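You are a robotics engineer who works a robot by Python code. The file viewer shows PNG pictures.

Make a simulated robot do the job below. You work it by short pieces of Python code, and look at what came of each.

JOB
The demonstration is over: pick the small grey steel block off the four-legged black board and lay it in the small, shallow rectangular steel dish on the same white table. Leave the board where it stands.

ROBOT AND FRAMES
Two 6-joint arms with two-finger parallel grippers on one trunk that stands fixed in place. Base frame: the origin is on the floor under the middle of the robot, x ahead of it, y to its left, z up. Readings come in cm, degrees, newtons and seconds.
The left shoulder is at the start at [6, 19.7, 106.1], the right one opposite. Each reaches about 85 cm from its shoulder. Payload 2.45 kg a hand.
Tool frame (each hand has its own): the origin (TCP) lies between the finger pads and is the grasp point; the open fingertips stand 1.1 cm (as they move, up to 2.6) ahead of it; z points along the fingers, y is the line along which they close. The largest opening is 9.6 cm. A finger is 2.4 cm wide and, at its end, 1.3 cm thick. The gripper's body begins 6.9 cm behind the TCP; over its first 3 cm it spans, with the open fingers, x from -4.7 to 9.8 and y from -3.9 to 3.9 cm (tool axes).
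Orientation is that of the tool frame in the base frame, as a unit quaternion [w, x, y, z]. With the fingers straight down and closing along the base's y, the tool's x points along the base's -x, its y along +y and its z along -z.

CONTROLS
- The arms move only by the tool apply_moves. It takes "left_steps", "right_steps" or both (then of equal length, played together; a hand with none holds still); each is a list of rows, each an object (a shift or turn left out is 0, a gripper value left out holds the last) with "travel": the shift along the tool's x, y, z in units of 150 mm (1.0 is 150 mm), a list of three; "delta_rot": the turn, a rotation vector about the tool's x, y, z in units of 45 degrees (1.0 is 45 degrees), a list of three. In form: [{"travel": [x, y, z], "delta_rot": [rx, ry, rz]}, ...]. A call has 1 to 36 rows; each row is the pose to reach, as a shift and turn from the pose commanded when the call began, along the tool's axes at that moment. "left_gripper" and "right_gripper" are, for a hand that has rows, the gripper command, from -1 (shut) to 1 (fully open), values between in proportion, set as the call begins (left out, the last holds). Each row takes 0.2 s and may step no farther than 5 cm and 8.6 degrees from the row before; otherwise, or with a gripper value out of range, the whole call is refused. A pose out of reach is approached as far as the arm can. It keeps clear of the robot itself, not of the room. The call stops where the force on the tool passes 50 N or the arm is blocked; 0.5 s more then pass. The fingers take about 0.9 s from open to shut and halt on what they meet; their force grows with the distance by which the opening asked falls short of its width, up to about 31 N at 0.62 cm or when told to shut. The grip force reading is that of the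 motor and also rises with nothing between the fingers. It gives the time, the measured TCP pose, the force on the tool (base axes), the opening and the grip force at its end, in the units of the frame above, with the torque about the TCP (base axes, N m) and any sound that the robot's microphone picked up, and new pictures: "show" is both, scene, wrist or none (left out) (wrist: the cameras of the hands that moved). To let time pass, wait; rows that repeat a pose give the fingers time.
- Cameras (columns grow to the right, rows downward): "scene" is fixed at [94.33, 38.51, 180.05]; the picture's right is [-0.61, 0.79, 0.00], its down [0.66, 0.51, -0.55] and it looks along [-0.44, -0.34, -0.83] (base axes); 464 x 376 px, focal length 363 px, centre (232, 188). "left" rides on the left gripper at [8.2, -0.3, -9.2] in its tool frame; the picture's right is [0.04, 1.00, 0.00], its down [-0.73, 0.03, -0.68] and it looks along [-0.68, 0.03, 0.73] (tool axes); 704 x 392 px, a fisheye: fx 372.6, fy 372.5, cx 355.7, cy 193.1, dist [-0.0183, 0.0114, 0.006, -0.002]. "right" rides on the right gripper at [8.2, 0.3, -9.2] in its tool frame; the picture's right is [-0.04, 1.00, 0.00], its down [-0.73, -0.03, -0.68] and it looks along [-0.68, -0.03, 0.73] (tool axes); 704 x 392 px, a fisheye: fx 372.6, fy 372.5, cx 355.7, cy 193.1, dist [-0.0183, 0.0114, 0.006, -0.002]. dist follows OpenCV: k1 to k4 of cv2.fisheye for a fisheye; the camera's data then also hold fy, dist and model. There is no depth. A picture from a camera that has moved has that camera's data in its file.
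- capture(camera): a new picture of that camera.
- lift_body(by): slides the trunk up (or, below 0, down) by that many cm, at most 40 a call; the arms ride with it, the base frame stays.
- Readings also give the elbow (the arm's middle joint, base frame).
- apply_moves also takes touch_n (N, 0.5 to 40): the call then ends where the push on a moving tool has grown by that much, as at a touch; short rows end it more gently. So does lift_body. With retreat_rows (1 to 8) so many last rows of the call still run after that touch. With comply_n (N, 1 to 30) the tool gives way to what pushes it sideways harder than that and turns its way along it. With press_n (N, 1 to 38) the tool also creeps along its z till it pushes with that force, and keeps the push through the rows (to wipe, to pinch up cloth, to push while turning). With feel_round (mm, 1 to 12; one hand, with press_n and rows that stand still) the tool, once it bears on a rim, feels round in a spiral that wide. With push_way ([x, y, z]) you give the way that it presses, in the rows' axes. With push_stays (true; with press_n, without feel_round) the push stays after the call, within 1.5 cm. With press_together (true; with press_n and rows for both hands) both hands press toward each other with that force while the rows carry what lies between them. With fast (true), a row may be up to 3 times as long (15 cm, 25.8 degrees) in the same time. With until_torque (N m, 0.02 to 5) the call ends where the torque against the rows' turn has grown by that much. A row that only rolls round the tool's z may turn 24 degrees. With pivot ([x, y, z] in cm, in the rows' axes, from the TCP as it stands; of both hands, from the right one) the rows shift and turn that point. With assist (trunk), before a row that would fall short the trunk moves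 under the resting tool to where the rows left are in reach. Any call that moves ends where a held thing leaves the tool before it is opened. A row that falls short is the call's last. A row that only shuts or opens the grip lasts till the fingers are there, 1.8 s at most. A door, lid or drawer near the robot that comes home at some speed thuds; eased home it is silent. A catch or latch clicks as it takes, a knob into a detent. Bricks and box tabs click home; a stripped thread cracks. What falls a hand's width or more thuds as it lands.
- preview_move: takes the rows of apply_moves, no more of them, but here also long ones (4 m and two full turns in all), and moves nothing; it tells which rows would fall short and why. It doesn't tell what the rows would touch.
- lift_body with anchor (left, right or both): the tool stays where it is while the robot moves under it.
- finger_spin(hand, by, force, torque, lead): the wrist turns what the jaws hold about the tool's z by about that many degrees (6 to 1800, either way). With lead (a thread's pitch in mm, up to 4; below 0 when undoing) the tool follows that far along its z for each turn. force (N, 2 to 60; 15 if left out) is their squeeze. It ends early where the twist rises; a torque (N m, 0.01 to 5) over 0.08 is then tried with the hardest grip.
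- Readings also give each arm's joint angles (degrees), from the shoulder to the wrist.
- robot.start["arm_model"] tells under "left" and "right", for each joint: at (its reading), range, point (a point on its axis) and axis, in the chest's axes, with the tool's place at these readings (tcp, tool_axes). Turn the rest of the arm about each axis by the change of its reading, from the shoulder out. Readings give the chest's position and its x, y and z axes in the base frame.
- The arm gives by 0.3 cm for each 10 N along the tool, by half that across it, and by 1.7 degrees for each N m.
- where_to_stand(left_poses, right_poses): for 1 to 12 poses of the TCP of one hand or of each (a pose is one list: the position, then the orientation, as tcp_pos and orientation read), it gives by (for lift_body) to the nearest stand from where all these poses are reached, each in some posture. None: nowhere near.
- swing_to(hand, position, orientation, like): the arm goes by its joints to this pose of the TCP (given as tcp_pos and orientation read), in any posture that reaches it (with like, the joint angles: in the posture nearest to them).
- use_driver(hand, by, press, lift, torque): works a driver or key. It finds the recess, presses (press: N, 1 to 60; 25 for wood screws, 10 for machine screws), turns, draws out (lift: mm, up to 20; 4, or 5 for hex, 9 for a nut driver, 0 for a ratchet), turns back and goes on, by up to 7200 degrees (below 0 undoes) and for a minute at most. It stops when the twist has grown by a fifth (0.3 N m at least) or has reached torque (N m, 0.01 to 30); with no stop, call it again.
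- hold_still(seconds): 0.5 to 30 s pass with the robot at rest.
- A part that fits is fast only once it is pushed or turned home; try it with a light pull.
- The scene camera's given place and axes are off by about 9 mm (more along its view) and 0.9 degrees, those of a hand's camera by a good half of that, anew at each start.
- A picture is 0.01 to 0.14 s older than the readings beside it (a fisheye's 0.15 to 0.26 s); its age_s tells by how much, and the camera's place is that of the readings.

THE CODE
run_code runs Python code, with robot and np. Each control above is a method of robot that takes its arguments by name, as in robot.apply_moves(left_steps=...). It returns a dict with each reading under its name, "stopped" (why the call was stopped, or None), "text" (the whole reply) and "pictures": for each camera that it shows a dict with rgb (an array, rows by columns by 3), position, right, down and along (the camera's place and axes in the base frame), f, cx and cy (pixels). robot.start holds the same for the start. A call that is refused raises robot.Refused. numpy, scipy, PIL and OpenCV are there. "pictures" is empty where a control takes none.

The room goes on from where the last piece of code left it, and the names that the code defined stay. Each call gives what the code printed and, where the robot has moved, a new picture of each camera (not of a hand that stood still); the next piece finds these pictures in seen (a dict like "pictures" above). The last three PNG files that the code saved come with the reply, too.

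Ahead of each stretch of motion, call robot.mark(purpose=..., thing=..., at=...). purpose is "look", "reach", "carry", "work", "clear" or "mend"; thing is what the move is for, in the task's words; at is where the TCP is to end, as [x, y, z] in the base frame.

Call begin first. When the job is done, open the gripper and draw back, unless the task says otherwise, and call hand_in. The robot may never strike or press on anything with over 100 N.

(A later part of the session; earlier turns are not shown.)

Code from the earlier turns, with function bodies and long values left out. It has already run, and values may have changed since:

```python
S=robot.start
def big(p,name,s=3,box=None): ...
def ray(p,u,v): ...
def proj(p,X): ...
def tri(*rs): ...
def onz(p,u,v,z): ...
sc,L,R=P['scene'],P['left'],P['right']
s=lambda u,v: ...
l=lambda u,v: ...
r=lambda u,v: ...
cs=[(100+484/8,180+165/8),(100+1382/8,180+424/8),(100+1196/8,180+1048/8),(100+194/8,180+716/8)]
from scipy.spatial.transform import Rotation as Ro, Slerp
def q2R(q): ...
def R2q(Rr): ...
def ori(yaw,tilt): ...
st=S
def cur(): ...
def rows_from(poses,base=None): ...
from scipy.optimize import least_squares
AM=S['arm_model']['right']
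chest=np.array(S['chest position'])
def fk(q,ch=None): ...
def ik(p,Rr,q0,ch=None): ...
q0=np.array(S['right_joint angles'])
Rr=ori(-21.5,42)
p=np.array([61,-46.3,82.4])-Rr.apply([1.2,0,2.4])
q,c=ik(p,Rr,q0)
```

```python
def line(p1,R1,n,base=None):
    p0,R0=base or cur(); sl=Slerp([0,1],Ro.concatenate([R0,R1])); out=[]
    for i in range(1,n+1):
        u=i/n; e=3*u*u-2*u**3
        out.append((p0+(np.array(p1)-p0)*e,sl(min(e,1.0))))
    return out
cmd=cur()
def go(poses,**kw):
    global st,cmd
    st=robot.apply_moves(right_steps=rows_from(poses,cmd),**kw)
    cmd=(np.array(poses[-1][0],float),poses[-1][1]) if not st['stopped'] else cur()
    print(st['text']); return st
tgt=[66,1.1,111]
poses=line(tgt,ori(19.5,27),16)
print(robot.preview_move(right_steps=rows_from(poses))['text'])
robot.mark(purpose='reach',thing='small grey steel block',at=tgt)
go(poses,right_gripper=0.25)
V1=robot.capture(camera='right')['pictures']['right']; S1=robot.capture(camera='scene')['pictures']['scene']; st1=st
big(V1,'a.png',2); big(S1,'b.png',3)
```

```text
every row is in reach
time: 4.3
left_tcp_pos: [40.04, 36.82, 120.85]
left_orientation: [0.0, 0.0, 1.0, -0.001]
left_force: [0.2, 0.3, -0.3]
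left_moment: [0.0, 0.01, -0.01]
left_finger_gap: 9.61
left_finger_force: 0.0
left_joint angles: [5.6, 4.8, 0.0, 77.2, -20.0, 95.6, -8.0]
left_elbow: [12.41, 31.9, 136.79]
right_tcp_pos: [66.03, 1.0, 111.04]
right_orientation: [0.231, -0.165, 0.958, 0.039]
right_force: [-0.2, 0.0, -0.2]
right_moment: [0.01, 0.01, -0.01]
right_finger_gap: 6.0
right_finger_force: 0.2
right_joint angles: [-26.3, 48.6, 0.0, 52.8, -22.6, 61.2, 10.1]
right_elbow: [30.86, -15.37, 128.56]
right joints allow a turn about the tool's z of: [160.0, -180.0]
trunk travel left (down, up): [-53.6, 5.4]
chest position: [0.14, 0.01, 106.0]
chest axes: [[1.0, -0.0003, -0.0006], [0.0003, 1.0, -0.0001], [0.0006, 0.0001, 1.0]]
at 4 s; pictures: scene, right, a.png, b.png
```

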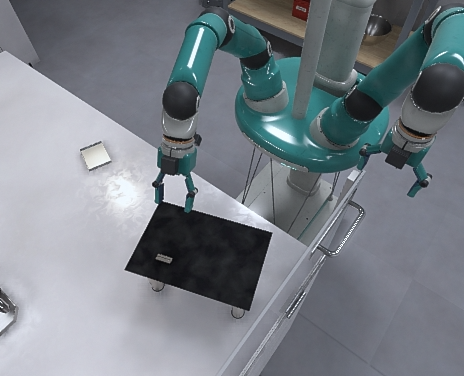

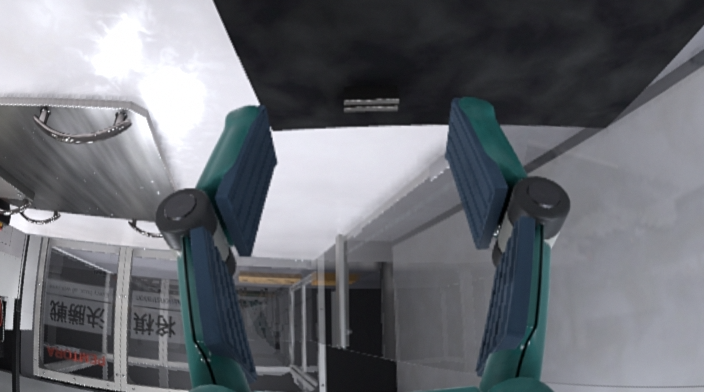

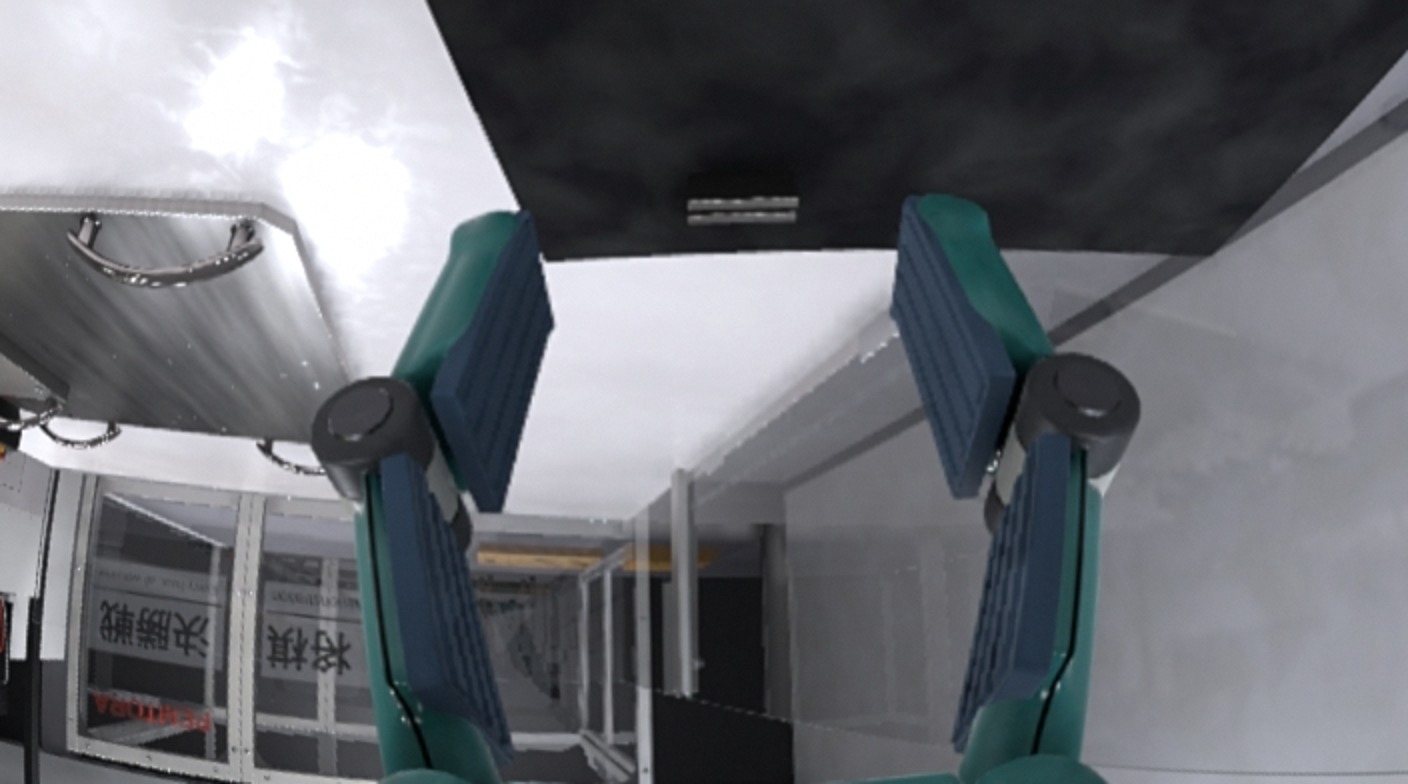

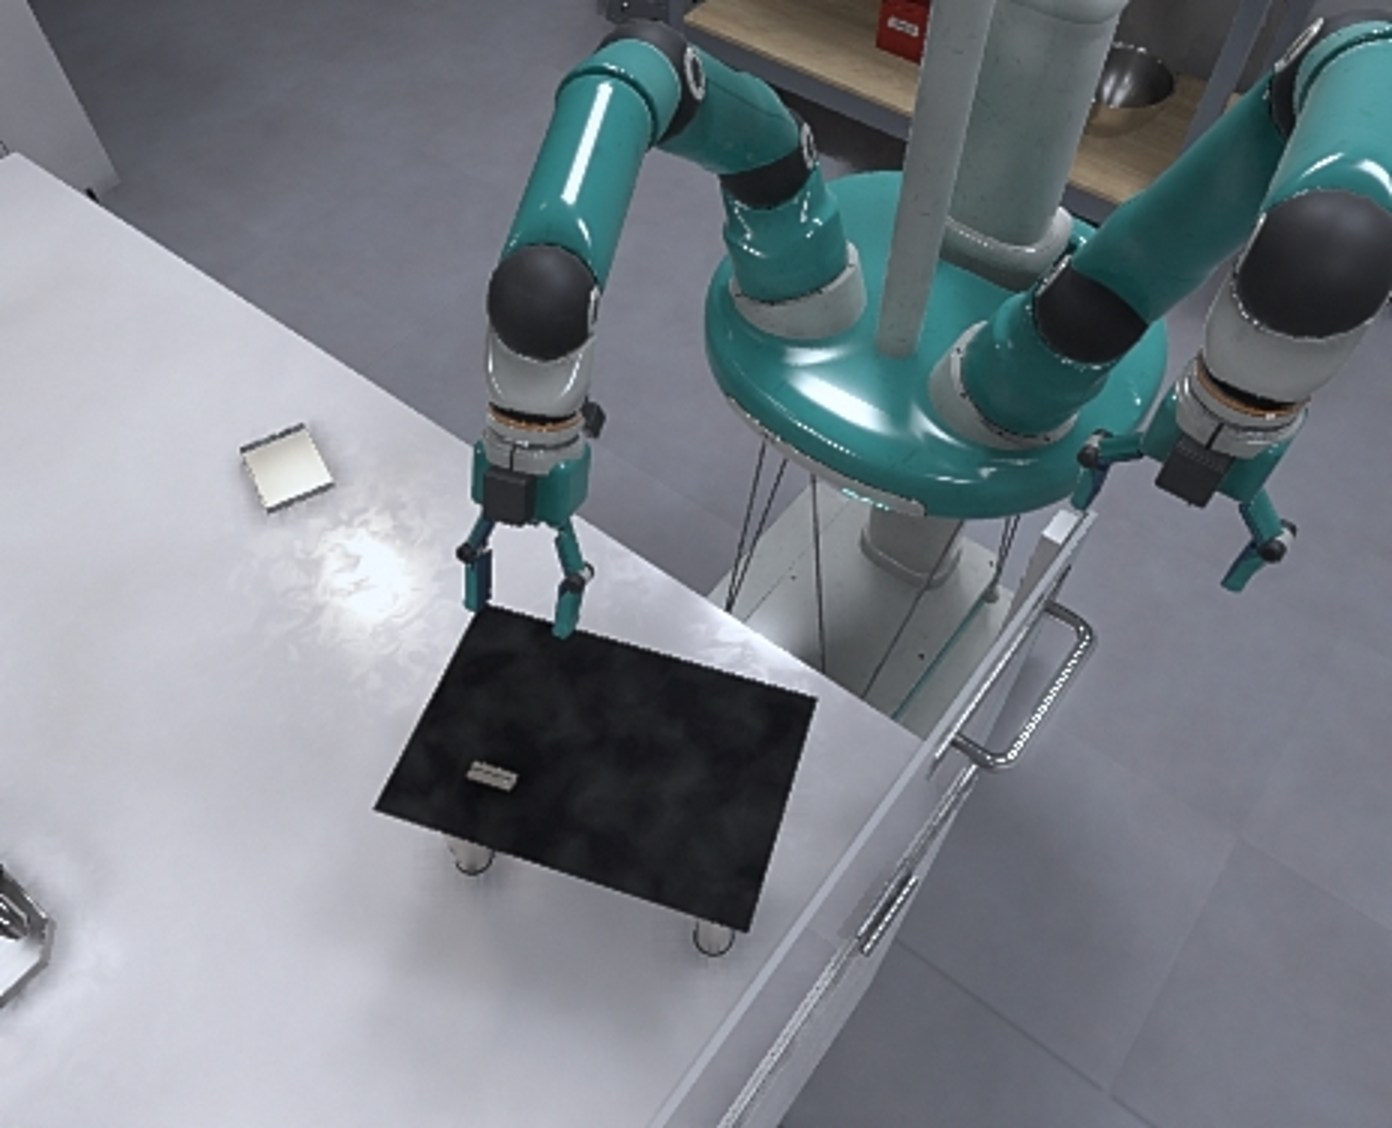

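```python
def avg(cam,n=6):
    ps=[robot.capture(camera=cam)['pictures'][cam] for i in range(n)]
    p=dict(ps[-1]); p['rgb']=np.mean([np.asarray(q['rgb'],float) for q in ps],0); return p
def bigg(p,name,s,box,g=0.55):
    q=dict(p); q['rgb']=255*(np.asarray(p['rgb'],float)/255)**g; big(q,name,s,box)
V1=avg('right'); S1=avg('scene')
bigg(V1,'a.png',14,(330,70,420,135))
bigg(V1,'b.png',5,(220,80,520,270),0.7)
bigg(S1,'c.png',8,(135,120,225,280),0.7)
print({a:b for a,b in V1.items() if a!='rgb'})
```

```text
{'position': array([ 55.06,  -2.45, 115.51]), 'right': array([-0.2998,  0.9539,  0.0159]), 'down': array([0.3327, 0.089 , 0.9388]), 'along': array([ 0.8941,  0.2868, -0.3441]), 'f': 372.6, 'cx': 355.7, 'cy': 193.1, 'fy': 372.5, 'dist': array([-0.0183,  0.0114,  0.006 , -0.002 ]), 'model': 'fisheye', 'age_s': 0.181}
at 4 s; pictures: a.png, b.png, c.png
```

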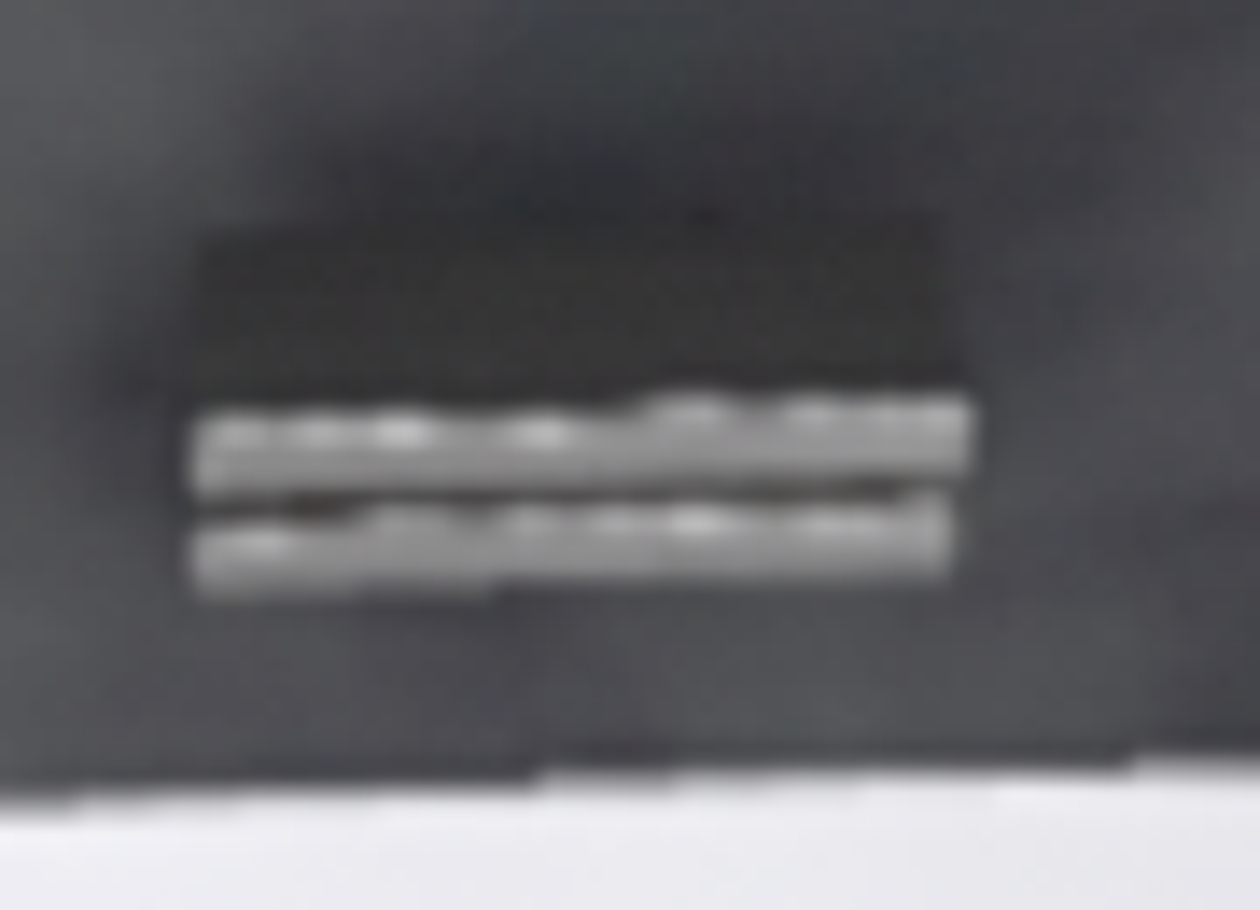

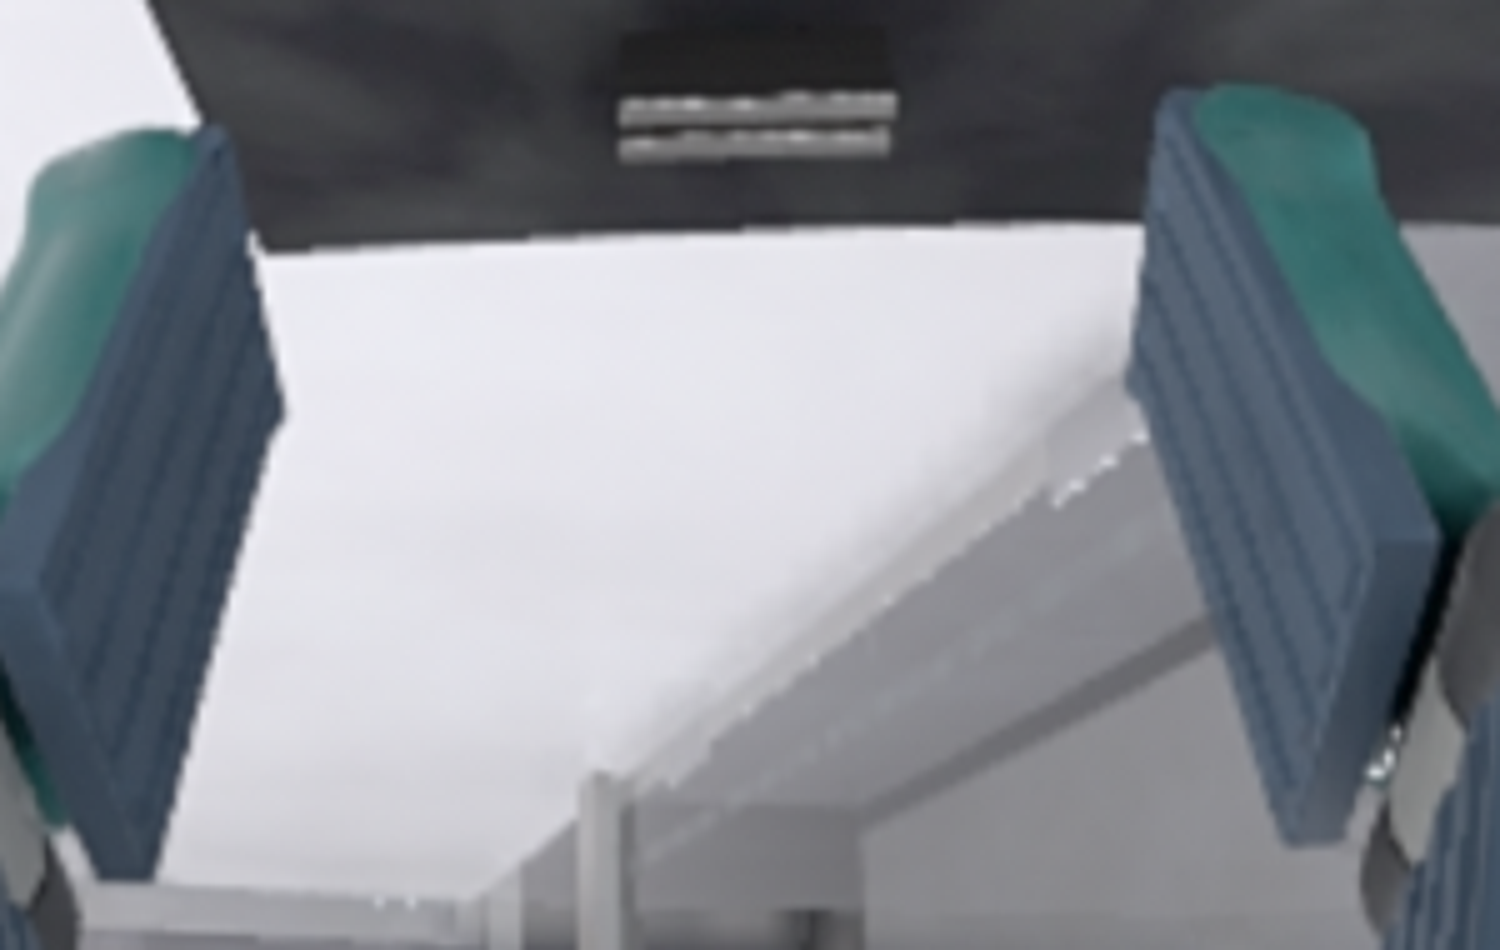

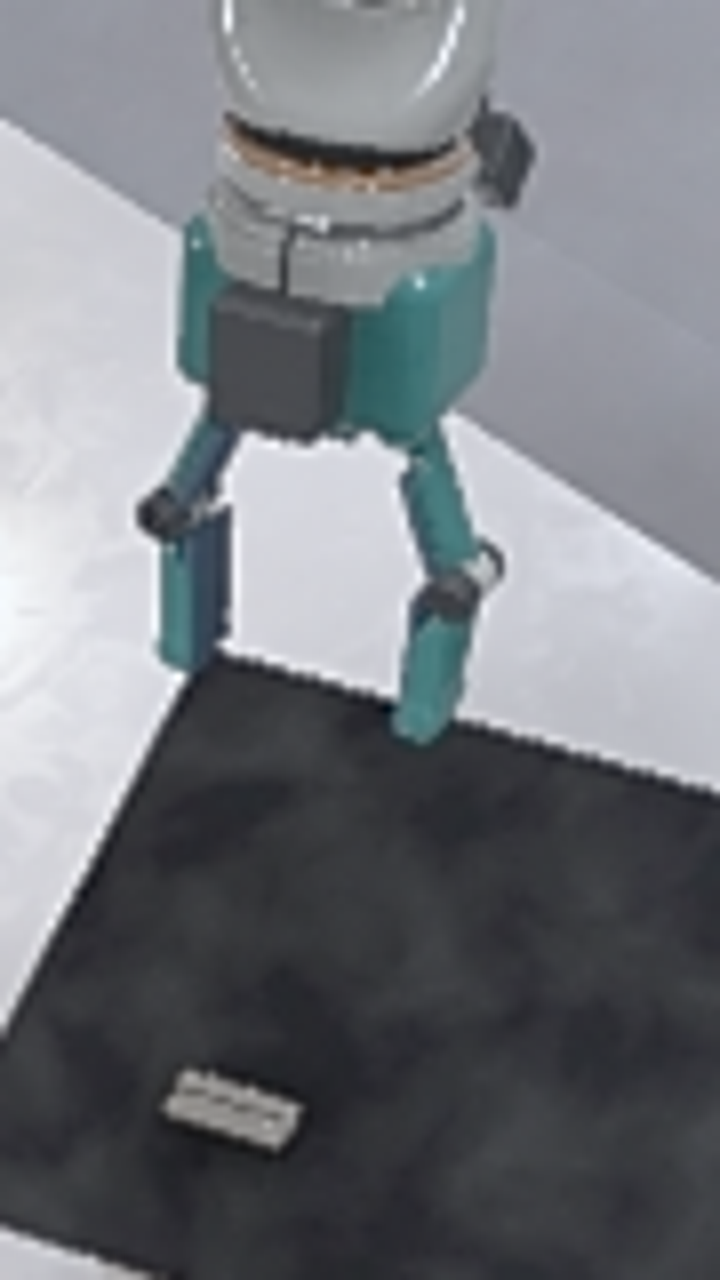

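```python
v=lambda u,w:ray(V1,330+u/14,70+w/14); s30=lambda u,w:ray(sc,148+u/30,246+w/30)
for a,b in [((190,412),(295,235)),((975,395),(735,360)),((950,578),(660,500)),((192,600),(235,375))]:
    print(tri(v(*a),s30(*b)))
print('board far corners',tri(ray(V1,220+266/5,80+254/5),ray(sc,*cs[3])),tri(ray(V1,607,128),ray(sc,*cs[2])),tri(ray(V1,607,128),ray(R,570+1027/8,120+1083/8)))
def tool_cam(p,stt):
    p0,R0=np.array(stt['right_tcp_pos']),q2R(stt['right_orientation']); q=dict(p)
    q['position']=R0.inv().apply(p['position']-p0)
    for k in('right','down','along'): q[k]=R0.inv().apply(p[k])
    return q
T1=tool_cam(V1,st1); print(T1['position'],T1['right'],T1['down'],T1['along'])
def ony(p,u,w,y):
    o,d=ray(p,u,w); return (o+d*(y-o[1])/d[1]).round(2)
for nm,a,b in [('tip near',(226,125),(1164,92)),('tip far',(287,412),(1125,382)),('root near',(40,590),(1378,542)),('root far',(152,880),(1288,845))]:
    print(nm,ony(T1,220+a[0]/5,80+a[1]/5,-3),ony(T1,220+b[0]/5,80+b[1]/5,3))
T0=tool_cam(R,S)
for nm,a,b in [('tip near',(406,260),(1033,238)),('tip far',(445,373),(1004,352)),('root near',(297,470),(1155,440)),('root far',(368,578),(1092,554))]:
    print(nm,ony(T0,a[0]/2,a[1]/2,-4.8),ony(T0,b[0]/2,b[1]/2,4.8))
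p0,R0=cur()
for y in(-3,3):
  for x in (-1.2,1.2):
    print(y,x,((proj(S1,p0+R0.apply([x,y,2.2]))-[135,120])*8).round())
```

```text
(array([77.47,  3.58, 99.66]), [0.33, 0.33])
(array([76.01,  7.28, 99.85]), [0.54, 0.54])
(array([ 77.3 ,   7.7 , 100.13]), [0.5, 0.5])
(array([78.72,  4.06, 99.97]), [0.22, 0.22])
board far corners (array([85.05, -0.65, 98.64]), [0.0, 0.0]) (array([73.8 , 28.89, 99.15]), [1.24, 1.24]) (array([ 71.43,  27.41, 100.62]), [0.22, 0.22])
[ 8.19417296  0.4078265  -9.21485253] [-0.04018371  0.99922085  0.00101059] [-0.73325409 -0.02872017 -0.67931534] [-0.67874387 -0.02798177  0.73389211]
tip near [ 2.12 -3.    2.  ] [3.13 3.   0.17]
tip far [-0.47 -3.    2.04] [0.96 3.   0.23]
root near [ 2.24 -3.   -2.82] [ 3.36  3.   -3.97]
root far [-0.11 -3.   -2.81] [ 1.44  3.   -3.97]
tip near [ 2.46 -4.8  -0.07] [ 2.58  4.8  -0.19]
tip far [ 0.06 -4.8  -0.03] [ 0.31  4.8  -0.18]
root near [ 2.49 -4.8  -4.41] [ 2.71  4.8  -4.49]
root far [ 0.23 -4.8  -4.38] [ 0.54  4.8  -4.47]
-3 -1.2 [224. 620.]
-3 1.2 [260. 581.]
3 -1.2 [419. 677.]
3 1.2 [451. 636.]
at 4 s; pictures: none, as the robot has not moved
```

```python
TL=tool_cam(L,{'right_tcp_pos':S['left_tcp_pos'],'right_orientation':S['left_orientation']})
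print(TL['position'],T0['position'])
for nm,a,b in [('tip near',(424,267),(984,285)),('tip far',(449,372),(950,384)),('root near',(326,449),(1069,472)),('root far',(377,548),(1014,566))]:
    print(nm,ony(TL,a[0]/2,a[1]/2,-4.8),ony(TL,b[0]/2,b[1]/2,4.8))
bigg(R,'a.png',6,(100,110,260,310),0.7); bigg(R,'b.png',6,(480,100,640,300),0.7)
bigg(V1,'c.png',4,(420,0,704,200),0.7)
```

```text
[ 8.35       -0.16843968 -9.21968156] [ 8.13036374  0.17373964 -9.3       ]
tip near [ 1.56 -4.8   0.94] [1.59 4.8  0.86]
tip far [-0.85 -4.8   0.95] [-0.81  4.8   0.96]
root near [ 1.79 -4.8  -3.48] [ 1.65  4.8  -3.43]
root far [-0.47 -4.8  -3.41] [-0.57  4.8  -3.41]
at 4 s; pictures: a.png, b.png, c.png
```

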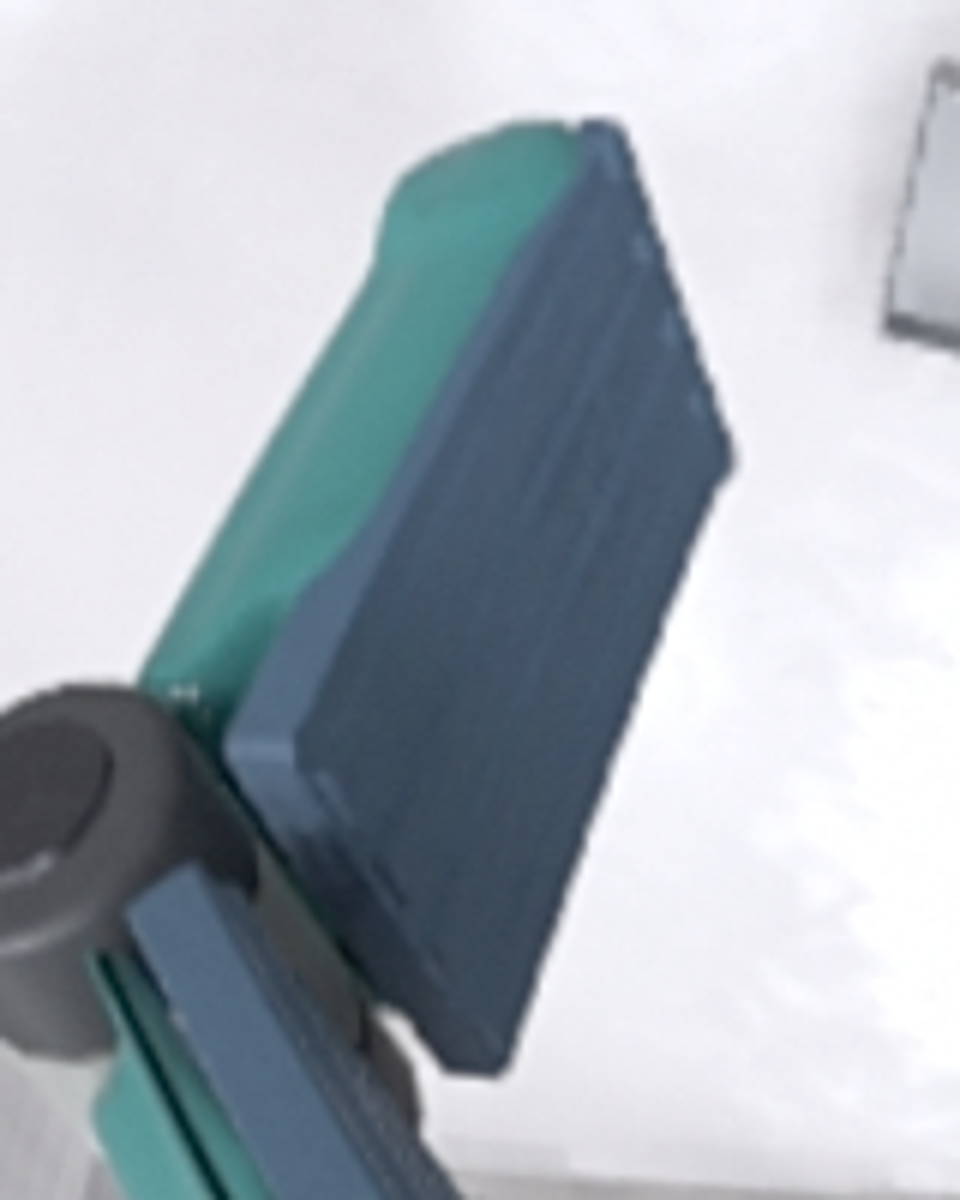

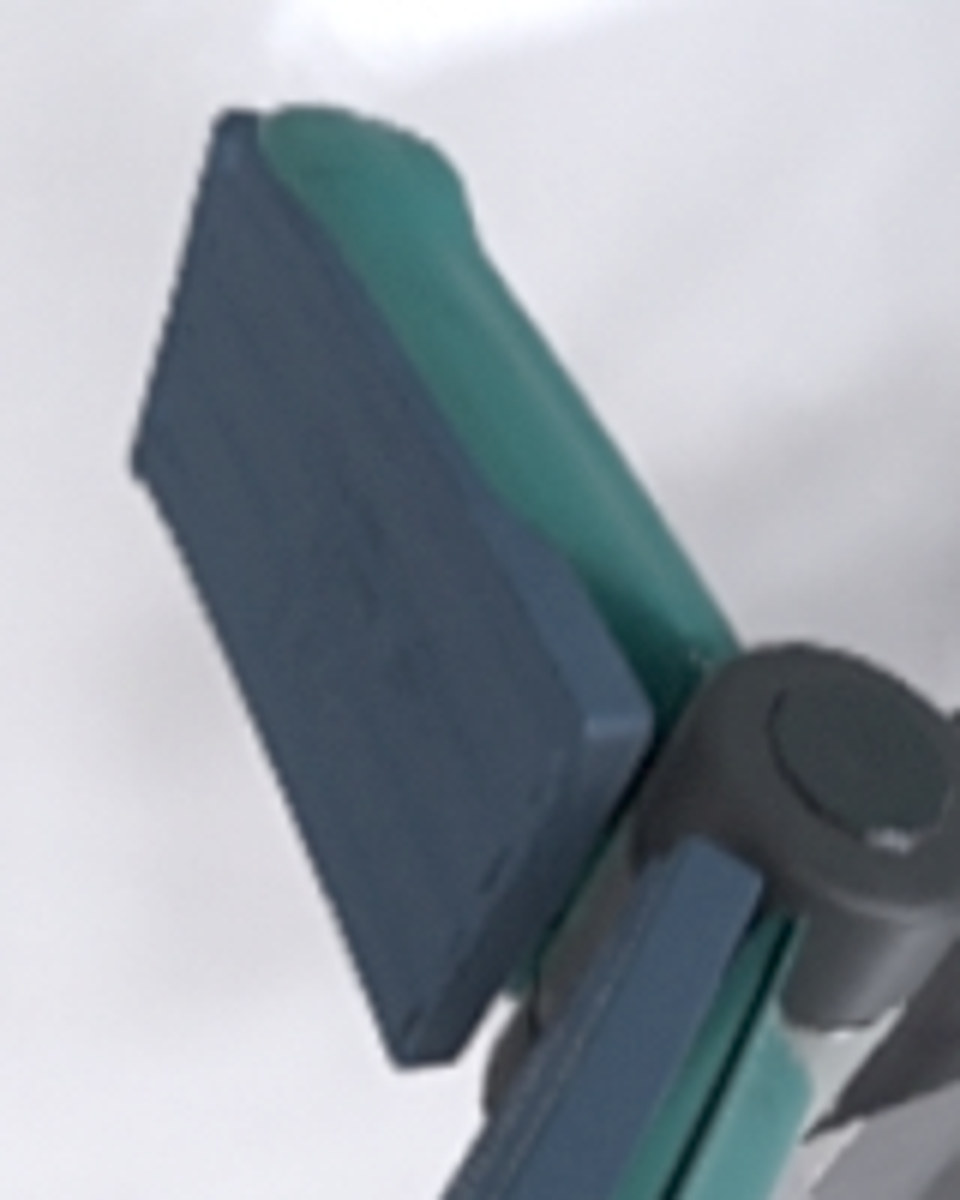

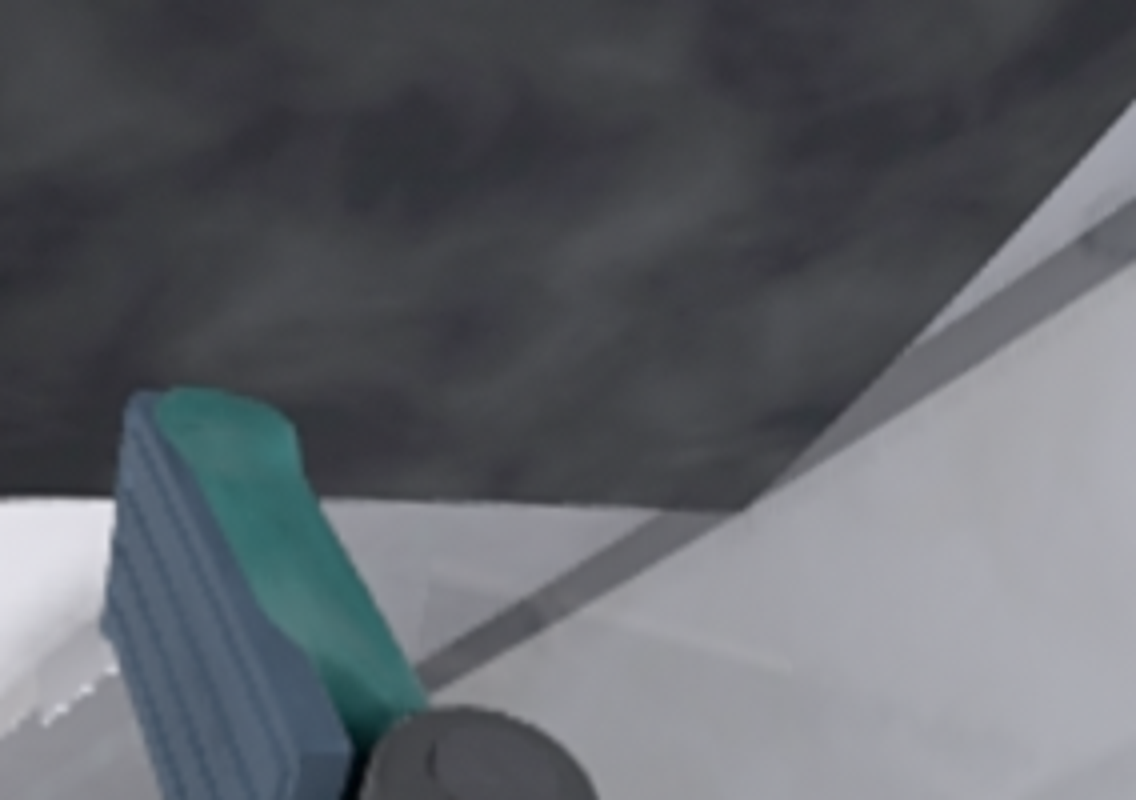

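```python
def adj(p,d):
    M=np.array([p['right'],p['down'],p['along']]).T; q=dict(p)
    q['position']=p['position']+M@d[:3]; M2=M@Ro.from_rotvec(d[3:6],degrees=True).as_matrix()
    q['right'],q['down'],q['along']=M2.T; return q
def hp(p,stt,side='right'):
    Rr=q2R(stt[side+'_orientation']); m=np.array([8.2,0.3 if side=='right' else -0.3,-9.2])
    t=(np.array(stt[side+'_tcp_pos'])+p['position']-Rr.apply(m))/2; q=dict(p); q['position']=t+Rr.apply(m); return q,(t,Rr)
views={}; hands={}
for nm,p,stt,side in [('R0',R,S,'right'),('L0',L,S,'left'),('R1',V1,st1,'right')]:
    views[nm],hands[nm]=hp(p,stt,side)
views['S']=sc
par=dict(w=(1.15,.1),Lp=(4.35,.3),tip96=(1.1,.08),tip60=(2.2,.3),
 bx=(70.4,5),by=(10.4,5),bz=(99,5),byaw=(19.5,5),ba=(10,2),bb=(15,2),
 kx=(77.4,5),ky=(5.5,5),kyaw=(19.5,8),ka=(.8,1),kb=(2,1),kh=(1.2,1),
 dx=(61,5),dy=(-46,5),dz=(83,5),dyaw=(-21,8),da=(4,2),db=(5,2),dh=(1,1))
for c,(a,b,r_) in dict(R=(.35,1.0,.45),L=(.35,1.0,.45),S=(.7,1.8,.8)).items():
    for i,sg in enumerate((a,a,b,r_,r_,r_)): par[c+str(i)]=(0,sg)
def rect(x,y,z,yaw,a,b): return np.array([x,y,z])+Ro.from_euler('z',yaw,degrees=True).apply([a,b,0])
board=lambda i,j:(lambda P:rect(P['bx'],P['by'],P['bz'],P['byaw'],i*P['ba'],j*P['bb']))
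block=lambda i,j,k:(lambda P:rect(P['kx'],P['ky'],P['bz']+k*P['kh'],P['kyaw'],i*P['ka'],j*P['kb']))
dish=lambda i,j,k:(lambda P:rect(P['dx'],P['dy'],P['dz']+k*P['dh'],P['dyaw'],i*P['da'],j*P['db']))
def pad(h,gap,tip,sx,sy,root): return lambda P:hands[h][0]+hands[h][1].apply([sx*P['w'],sy*gap/2,P[tip]-root*P['Lp']])
obs=[]
def addpads(h,gap,tip,px):
    for (sx,root),(a,b) in zip([(1,0),(-1,0),(1,1),(-1,1)],px):
        obs.append((h,pad(h,gap,tip,sx,-1,root),a,2)); obs.append((h,pad(h,gap,tip,sx,1,root),b,2))
addpads('R0',9.6,'tip96',np.array([((407,260),(1032,238)),((446,374),(1003,354)),((299,471),(1155,441)),((368,579),(1092,556))])/2)
addpads('L0',9.6,'tip96',np.array([((424,267),(984,285)),((449,372),(950,384)),((326,449),(1069,472)),((377,548),(1014,566))])/2)
addpads('R1',6.0,'tip60',np.array([((226,125),(1164,92)),((287,412),(1125,382)),((40,590),(1378,542)),((152,880),(1288,845))])/5+[220,80])
for c,(i,j) in zip(cs,[(-1,-1),(-1,1),(1,1),(1,-1)]): obs.append(('S',board(i,j),c,.7))
obs+=[('R1',board(1,-1),(220+266/5,80+254/5),1),('R1',board(1,1),(420+745/4,511/4),1),('R0',board(1,1),(570+1027/8,120+1083/8),1.5),('L0',board(-1,-1),(40+120/6,90+714/6),1.5)]
for (i,j),a,b in zip([(-1,-1),(-1,1),(1,1),(1,-1)],[(192,414),(972,397),(950,578),(194,598)],[(295,235),(735,360),(660,500),(235,375)]):
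    obs.append(('R1',block(i,j,1),np.array(a)/14+[330,70],.7)); obs.append(('S',block(i,j,1),np.array(b)/30+[148,246],.8))
obs+=[('R1',block(-1,-1,0),(330+202/14,70+236/14),1),('R1',block(-1,1,0),(330+942/14,70+212/14),1)]
obs+=[('S',dish(-1,-1,1),(65+436/12,125+187/12),.7),('S',dish(1,-1,1),(65+177/12,125+290/12),.7),('S',dish(-1,1,0),(65+562/12,125+446/12),.7),('S',dish(1,1,0),(65+292/12,125+558/12),.7)]
obs+=[('R0',dish(-1,-1,0),(256,120),1),('R0',dish(-1,1,0),(327,138),1),('R0',dish(1,1,1),(311.5,181.5),1),('R0',dish(1,-1,1),(247,165.5),1)]
obs+=[('S',pad('R1',6,'tip60',-1,-1,0),(135+197/8,120+672/8),1),('S',pad('R1',6,'tip60',1,-1,0),(135+232/8,120+633/8),1),('S',pad('R1',6,'tip60',-1,1,0),(135+392/8,120+732/8),1)]
obs+=[('S',pad('R0',9.6,'tip96',-1,-1,0),(110+295/12,552/12),1),('S',pad('R0',9.6,'tip96',1,-1,0),(110+370/12,505/12),1)]
obs+=[('S',pad('L0',9.6,'tip96',-1,-1,0),(345+132/8,70+800/8),1),('S',pad('L0',9.6,'tip96',-1,1,0),(345+497/8,70+997/8),1)]
def solve(verbose=True):
    names=list(par); x0=np.array([par[n][0] for n in names],float); sg=np.array([par[n][1] for n in names])
    def res(x):
        P=dict(zip(names,x)); cams={k:adj(vv,np.array([P[k[0]+str(i)] for i in range(6)])) for k,vv in views.items()}
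        return np.r_[np.concatenate([(proj(cams[k],f(P))-np.array(px))/s_ for k,f,px,s_ in obs]),(x-x0)/sg]
    o=least_squares(res,x0,loss='soft_l1',f_scale=2); cov=np.linalg.inv(o.jac.T@o.jac)
    print({n:(round(float(a),2),round(float(b),2)) for n,a,b in zip(names,o.x,np.sqrt(np.diag(cov)))})
    if verbose: print([(k,(o.fun[2*i:2*i+2]*s_).round(1).tolist()) for i,(k,f,px,s_) in enumerate(obs)])
    return dict(zip(names,o.x))
PP=solve()
bigg(R,'a.png',12,(235,105,340,195),1.5)
```

```text
{'w': (1.13, 0.02), 'Lp': (4.23, 0.04), 'tip96': (1.09, 0.07), 'tip60': (2.22, 0.08), 'bx': (69.03, 0.13), 'by': (10.46, 0.1), 'bz': (100.3, 0.14), 'byaw': (19.35, 0.24), 'ba': (9.8, 0.09), 'bb': (14.89, 0.08), 'kx': (76.14, 0.13), 'ky': (5.42, 0.06), 'kyaw': (18.62, 1.01), 'ka': (0.73, 0.04), 'kb': (1.8, 0.02), 'kh': (1.16, 0.07), 'dx': (59.61, 0.21), 'dy': (-45.01, 0.2), 'dz': (84.77, 0.34), 'dyaw': (-21.87, 0.65), 'da': (3.75, 0.09), 'db': (4.92, 0.07), 'dh': (0.86, 0.25), 'R0': (-0.18, 0.05), 'R1': (0.31, 0.08), 'R2': (1.9, 0.07), 'R3': (0.04, 0.29), 'R4': (0.26, 0.22), 'R5': (0.51, 0.14), 'L0': (0.23, 0.07), 'L1': (0.11, 0.09), 'L2': (0.42, 0.09), 'L3': (0.01, 0.33), 'L4': (-0.47, 0.27), 'L5': (-0.26, 0.21), 'S0': (0.18, 0.38), 'S1': (-0.25, 0.41), 'S2': (1.06, 0.28), 'S3': (0.8, 0.28), 'S4': (0.32, 0.25), 'S5': (0.06, 0.16)}
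[('R0', [-1.8, 0.3]), ('R0', [1.5, -0.9]), ('R0', [-2.4, -1.3]), ('R0', [1.7, -1.7]), ('R0', [-0.3, -0.4]), ('R0', [-0.6, -0.5]), ('R0', [1.1, 1.2]), ('R0', [-0.8, 0.6]), ('L0', [-1.1, -0.7]), ('L0', [0.8, -0.4]), ('L0', [-1.5, -3.1]), ('L0', [2.2, -0.9]), ('L0', [2.1, 0.3]), ('L0', [-1.3, 0.1]), ('L0', [1.0, 1.3]), ('L0', [-1.5, 1.6]), ('R1', [-0.8, 1.2]), ('R1', [0.8, 0.2]), ('R1', [-1.2, -0.4]), ('R1', [1.6, -1.0]), ('R1', [3.4, -0.2]), ('R1', [-3.1, -0.4]), ('R1', [3.9, 2.0]), ('R1', [-2.8, 1.1]), ('S', [0.1, -0.1]), ('S', [-0.1, 0.1]), ('S', [0.1, -0.3]), ('S', [0.4, -0.3]), ('R1', [-0.1, 0.6]), ('R1', [0.1, 0.4]), ('R0', [0.5, 1.7]), ('L0', [-1.0, 1.2]), ('R1', [-0.2, 0.6]), ('S', [0.2, -0.4]), ('R1', [-0.0, 0.4]), ('S', [-0.2, 0.2]), ('R1', [-0.2, -0.4]), ('S', [-0.4, 1.2]), ('R1', [0.7, -0.5]), ('S', [-0.5, 0.6]), ('R1', [-1.0, -1.1]), ('R1', [0.6, -0.6]), ('S', [-0.2, 0.4]), ('S', [-0.1, 0.3]), ('S', [-0.1, -0.2]), ('S', [0.4, -0.4]), ('R0', [0.4, -0.5]), ('R0', [-0.2, 0.1]), ('R0', [0.4, 0.5]), ('R0', [-0.6, -0.1]), ('S', [-0.1, -0.1]), ('S', [-0.1, 0.1]), ('S', [0.2, -0.4]), ('S', [0.5, -0.5]), ('S', [0.1, -0.3]), ('S', [0.5, 0.4]), ('S', [-0.7, -0.5])]
at 4 s; pictures: a.png
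```

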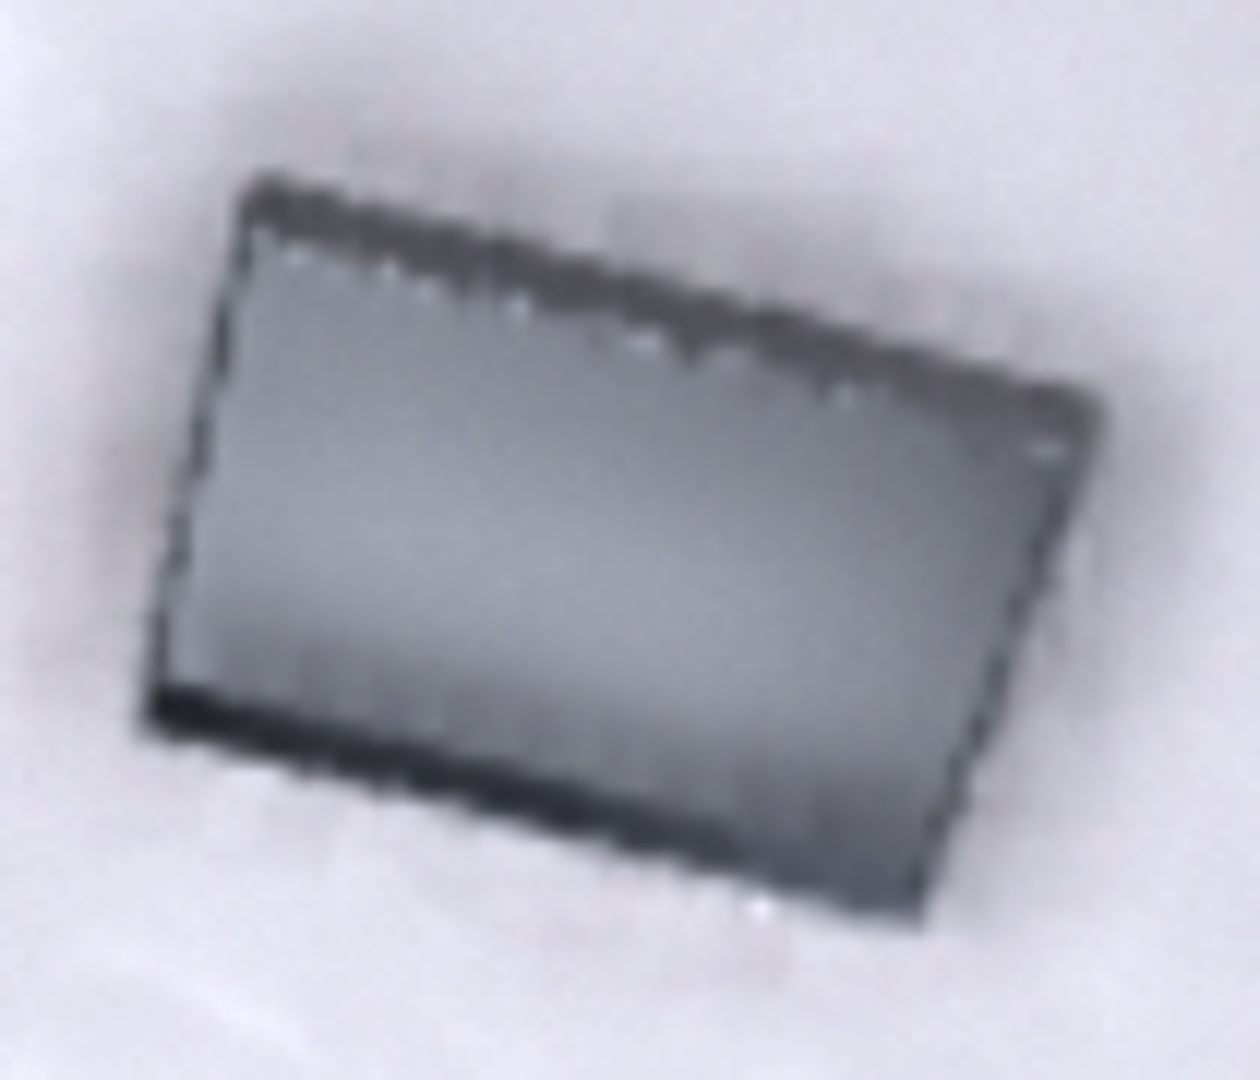

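```python
q1=np.array(st['right_joint angles'])
for t in (36,37,38,39,40,42):
    Rr=ori(19.2,t); p=np.array([PP['kx'],PP['ky'],PP['bz']+0.2])-Rr.apply([1.15,0,2.55])
    q,c=ik(p,Rr,q1); q2,c2=ik(p+[-1,-.35,3],Rr,q1); print(t,p.round(2),q,c,q2,c2,'body low',(p+Rr.apply([9.8,0,-6.9])).round(1), robot.preview_move(right_steps=rows_from([(p+[-1,-.35,3],Rr),(p,Rr)],cmd))['text'])
t=38
a=np.array([73,4.3,109]); b=np.array([59,-44.8,95])
q=q1
for p,yw in [(a,19.2),((69,-5,110),12),((65,-15,110),4),((62,-25,108),-5),((60,-35,104),-14),((59.2,-42,99),-20),(b,-21.9),((59,-44.8,91),-21.9),((59,-44.8,88),-21.9)]:
    q,c=ik(np.array(p),ori(yw,t),q); print(p,q,c)
```

```text
36 [ 75.6    5.23 103.24] [-23.2  77.6  -0.   13.1 -20.5  60.8   3.4] 0.016 [-24.2  74.8   0.   13.1 -20.5  64.1   3.3] 0.0 body low [ 64.3   1.3 103.1] right hand would fall short: row 2 (row 2: the arm is stretched; short by 1.1 cm and 0.0 degrees; the last pose is in reach with the trunk moved by 5.0 cm; with assist the robot looks for a place from which the rows are in reach)
37 [ 75.56   5.21 103.23] [-23.2  74.   -0.   21.  -21.5  56.1   5.2] 0.0 [-24.2  69.    0.   25.9 -22.   56.6   6.2] 0.0 body low [ 64.2   1.3 102.8] every row is in reach
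38 [ 75.51   5.2  103.22] [-23.1  70.8  -0.   28.4 -22.8  51.3   7.2] 0.0 [-24.1  66.6  -0.   31.5 -23.   52.7   7.8] 0.0 body low [ 64.2   1.3 102.6] every row is in reach
39 [ 75.47   5.18 103.21] [-23.1  68.7   0.   33.2 -23.9  47.7   8.7] 0.0 [-24.1  64.8   0.   35.7 -23.9  49.4   9.1] 0.0 body low [ 64.2   1.3 102.4] every row is in reach
40 [ 75.42   5.17 103.2 ] [-23.1  67.1  -0.   37.1 -24.9  44.7  10. ] 0.0 [-24.   63.3  -0.   39.3 -24.9  46.6  10.3] 0.0 body low [ 64.1   1.2 102.2] every row is in reach
42 [ 75.33   5.14 103.17] [-22.9  64.6  -0.   43.2 -27.3  39.4  12.8] 0.0 [-23.9  60.9   0.   45.2 -27.   41.4  12.8] 0.0 body low [ 64.1   1.2 101.7] every row is in reach
[ 73.    4.3 109. ] [-25.1  60.8   0.   38.1 -23.8  52.3   9.3] 0.0
(69, -5, 110) [-20.4  41.8   0.   68.7 -32.3  41.1  21. ] 0.0
(65, -15, 110) [-13.5  28.9  -0.   86.3 -39.   35.6  28.9] 0.0
(62, -25, 108) [ -3.8  21.6   0.   96.6 -45.1  30.5  35. ] 0.0
(60, -35, 104) [  8.4  20.2  -0.  101.  -51.5  24.   40.3] 0.0
(59.2, -42, 99) [ 17.9  24.1  -0.  100.7 -60.5  17.9  48. ] 0.0
[ 59.  -44.8  95. ] [ 22.4  28.4   0.  100.1 -72.5  14.   58.9] 0.0
(59, -44.8, 91) [ 24.1  32.8  -0.  101.2 -96.1  12.2  82.1] 0.0
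(59, -44.8, 88) [  25.3   36.3   -0.   101.3 -114.4   12.4   99.9] 0.0
at 4 s; pictures: scene
```

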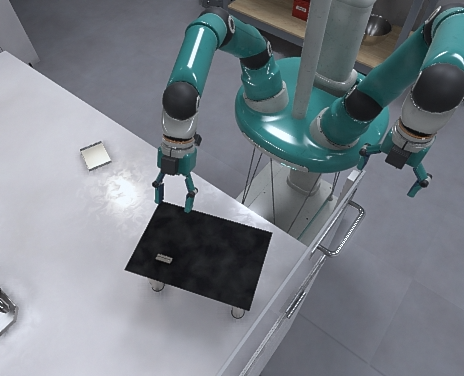

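```python
TILT=38.5; RG=ori(19.2,TILT)
pg=np.array([PP['kx'],PP['ky'],PP['bz']+0.2])-RG.apply([1.15,0,2.55])
pre=pg+[-1.3,-.45,2.8]
robot.mark(purpose='reach',thing='small grey steel block',at=pre.tolist())
go(line(pre,RG,7,cmd))
V2=avg('right'); S2=avg('scene'); st2=st
bigg(V2,'a.png',5,(220,20,520,270),0.6); bigg(S2,'b.png',8,(120,150,220,290),0.7)
print(V2['position'],pre)
```

```text
time: 6.2
left_tcp_pos: [40.04, 36.82, 120.85]
left_orientation: [0.0, 0.0, 1.0, -0.001]
left_force: [-0.1, -0.4, 0.3]
left_moment: [0.04, -0.04, -0.01]
left_finger_gap: 9.61
left_finger_force: 0.0
left_joint angles: [5.6, 4.8, 0.0, 77.2, -20.0, 95.5, -8.0]
left_elbow: [12.41, 31.9, 136.79]
right_tcp_pos: [74.06, 4.67, 106.35]
right_orientation: [0.324, -0.162, 0.931, 0.055]
right_force: [0.0, 0.5, 0.7]
right_moment: [-0.01, -0.03, 0.01]
right_finger_gap: 6.0
right_finger_force: 0.0
right_joint angles: [-24.2, 64.2, 0.0, 35.8, -23.6, 50.6, 8.4]
right_elbow: [34.96, -11.42, 121.6]
right joints allow a turn about the tool's z of: [160.0, -180.0]
trunk travel left (down, up): [-53.6, 5.4]
chest position: [0.15, 0.01, 106.0]
chest axes: [[1.0, -0.0002, -0.0007], [0.0002, 1.0, -0.0001], [0.0007, 0.0001, 1.0]]
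[ 62.58   0.93 108.59] [ 74.18922256   4.74051457 106.01487568]
at 6 s; pictures: scene, right, a.png, b.png
```

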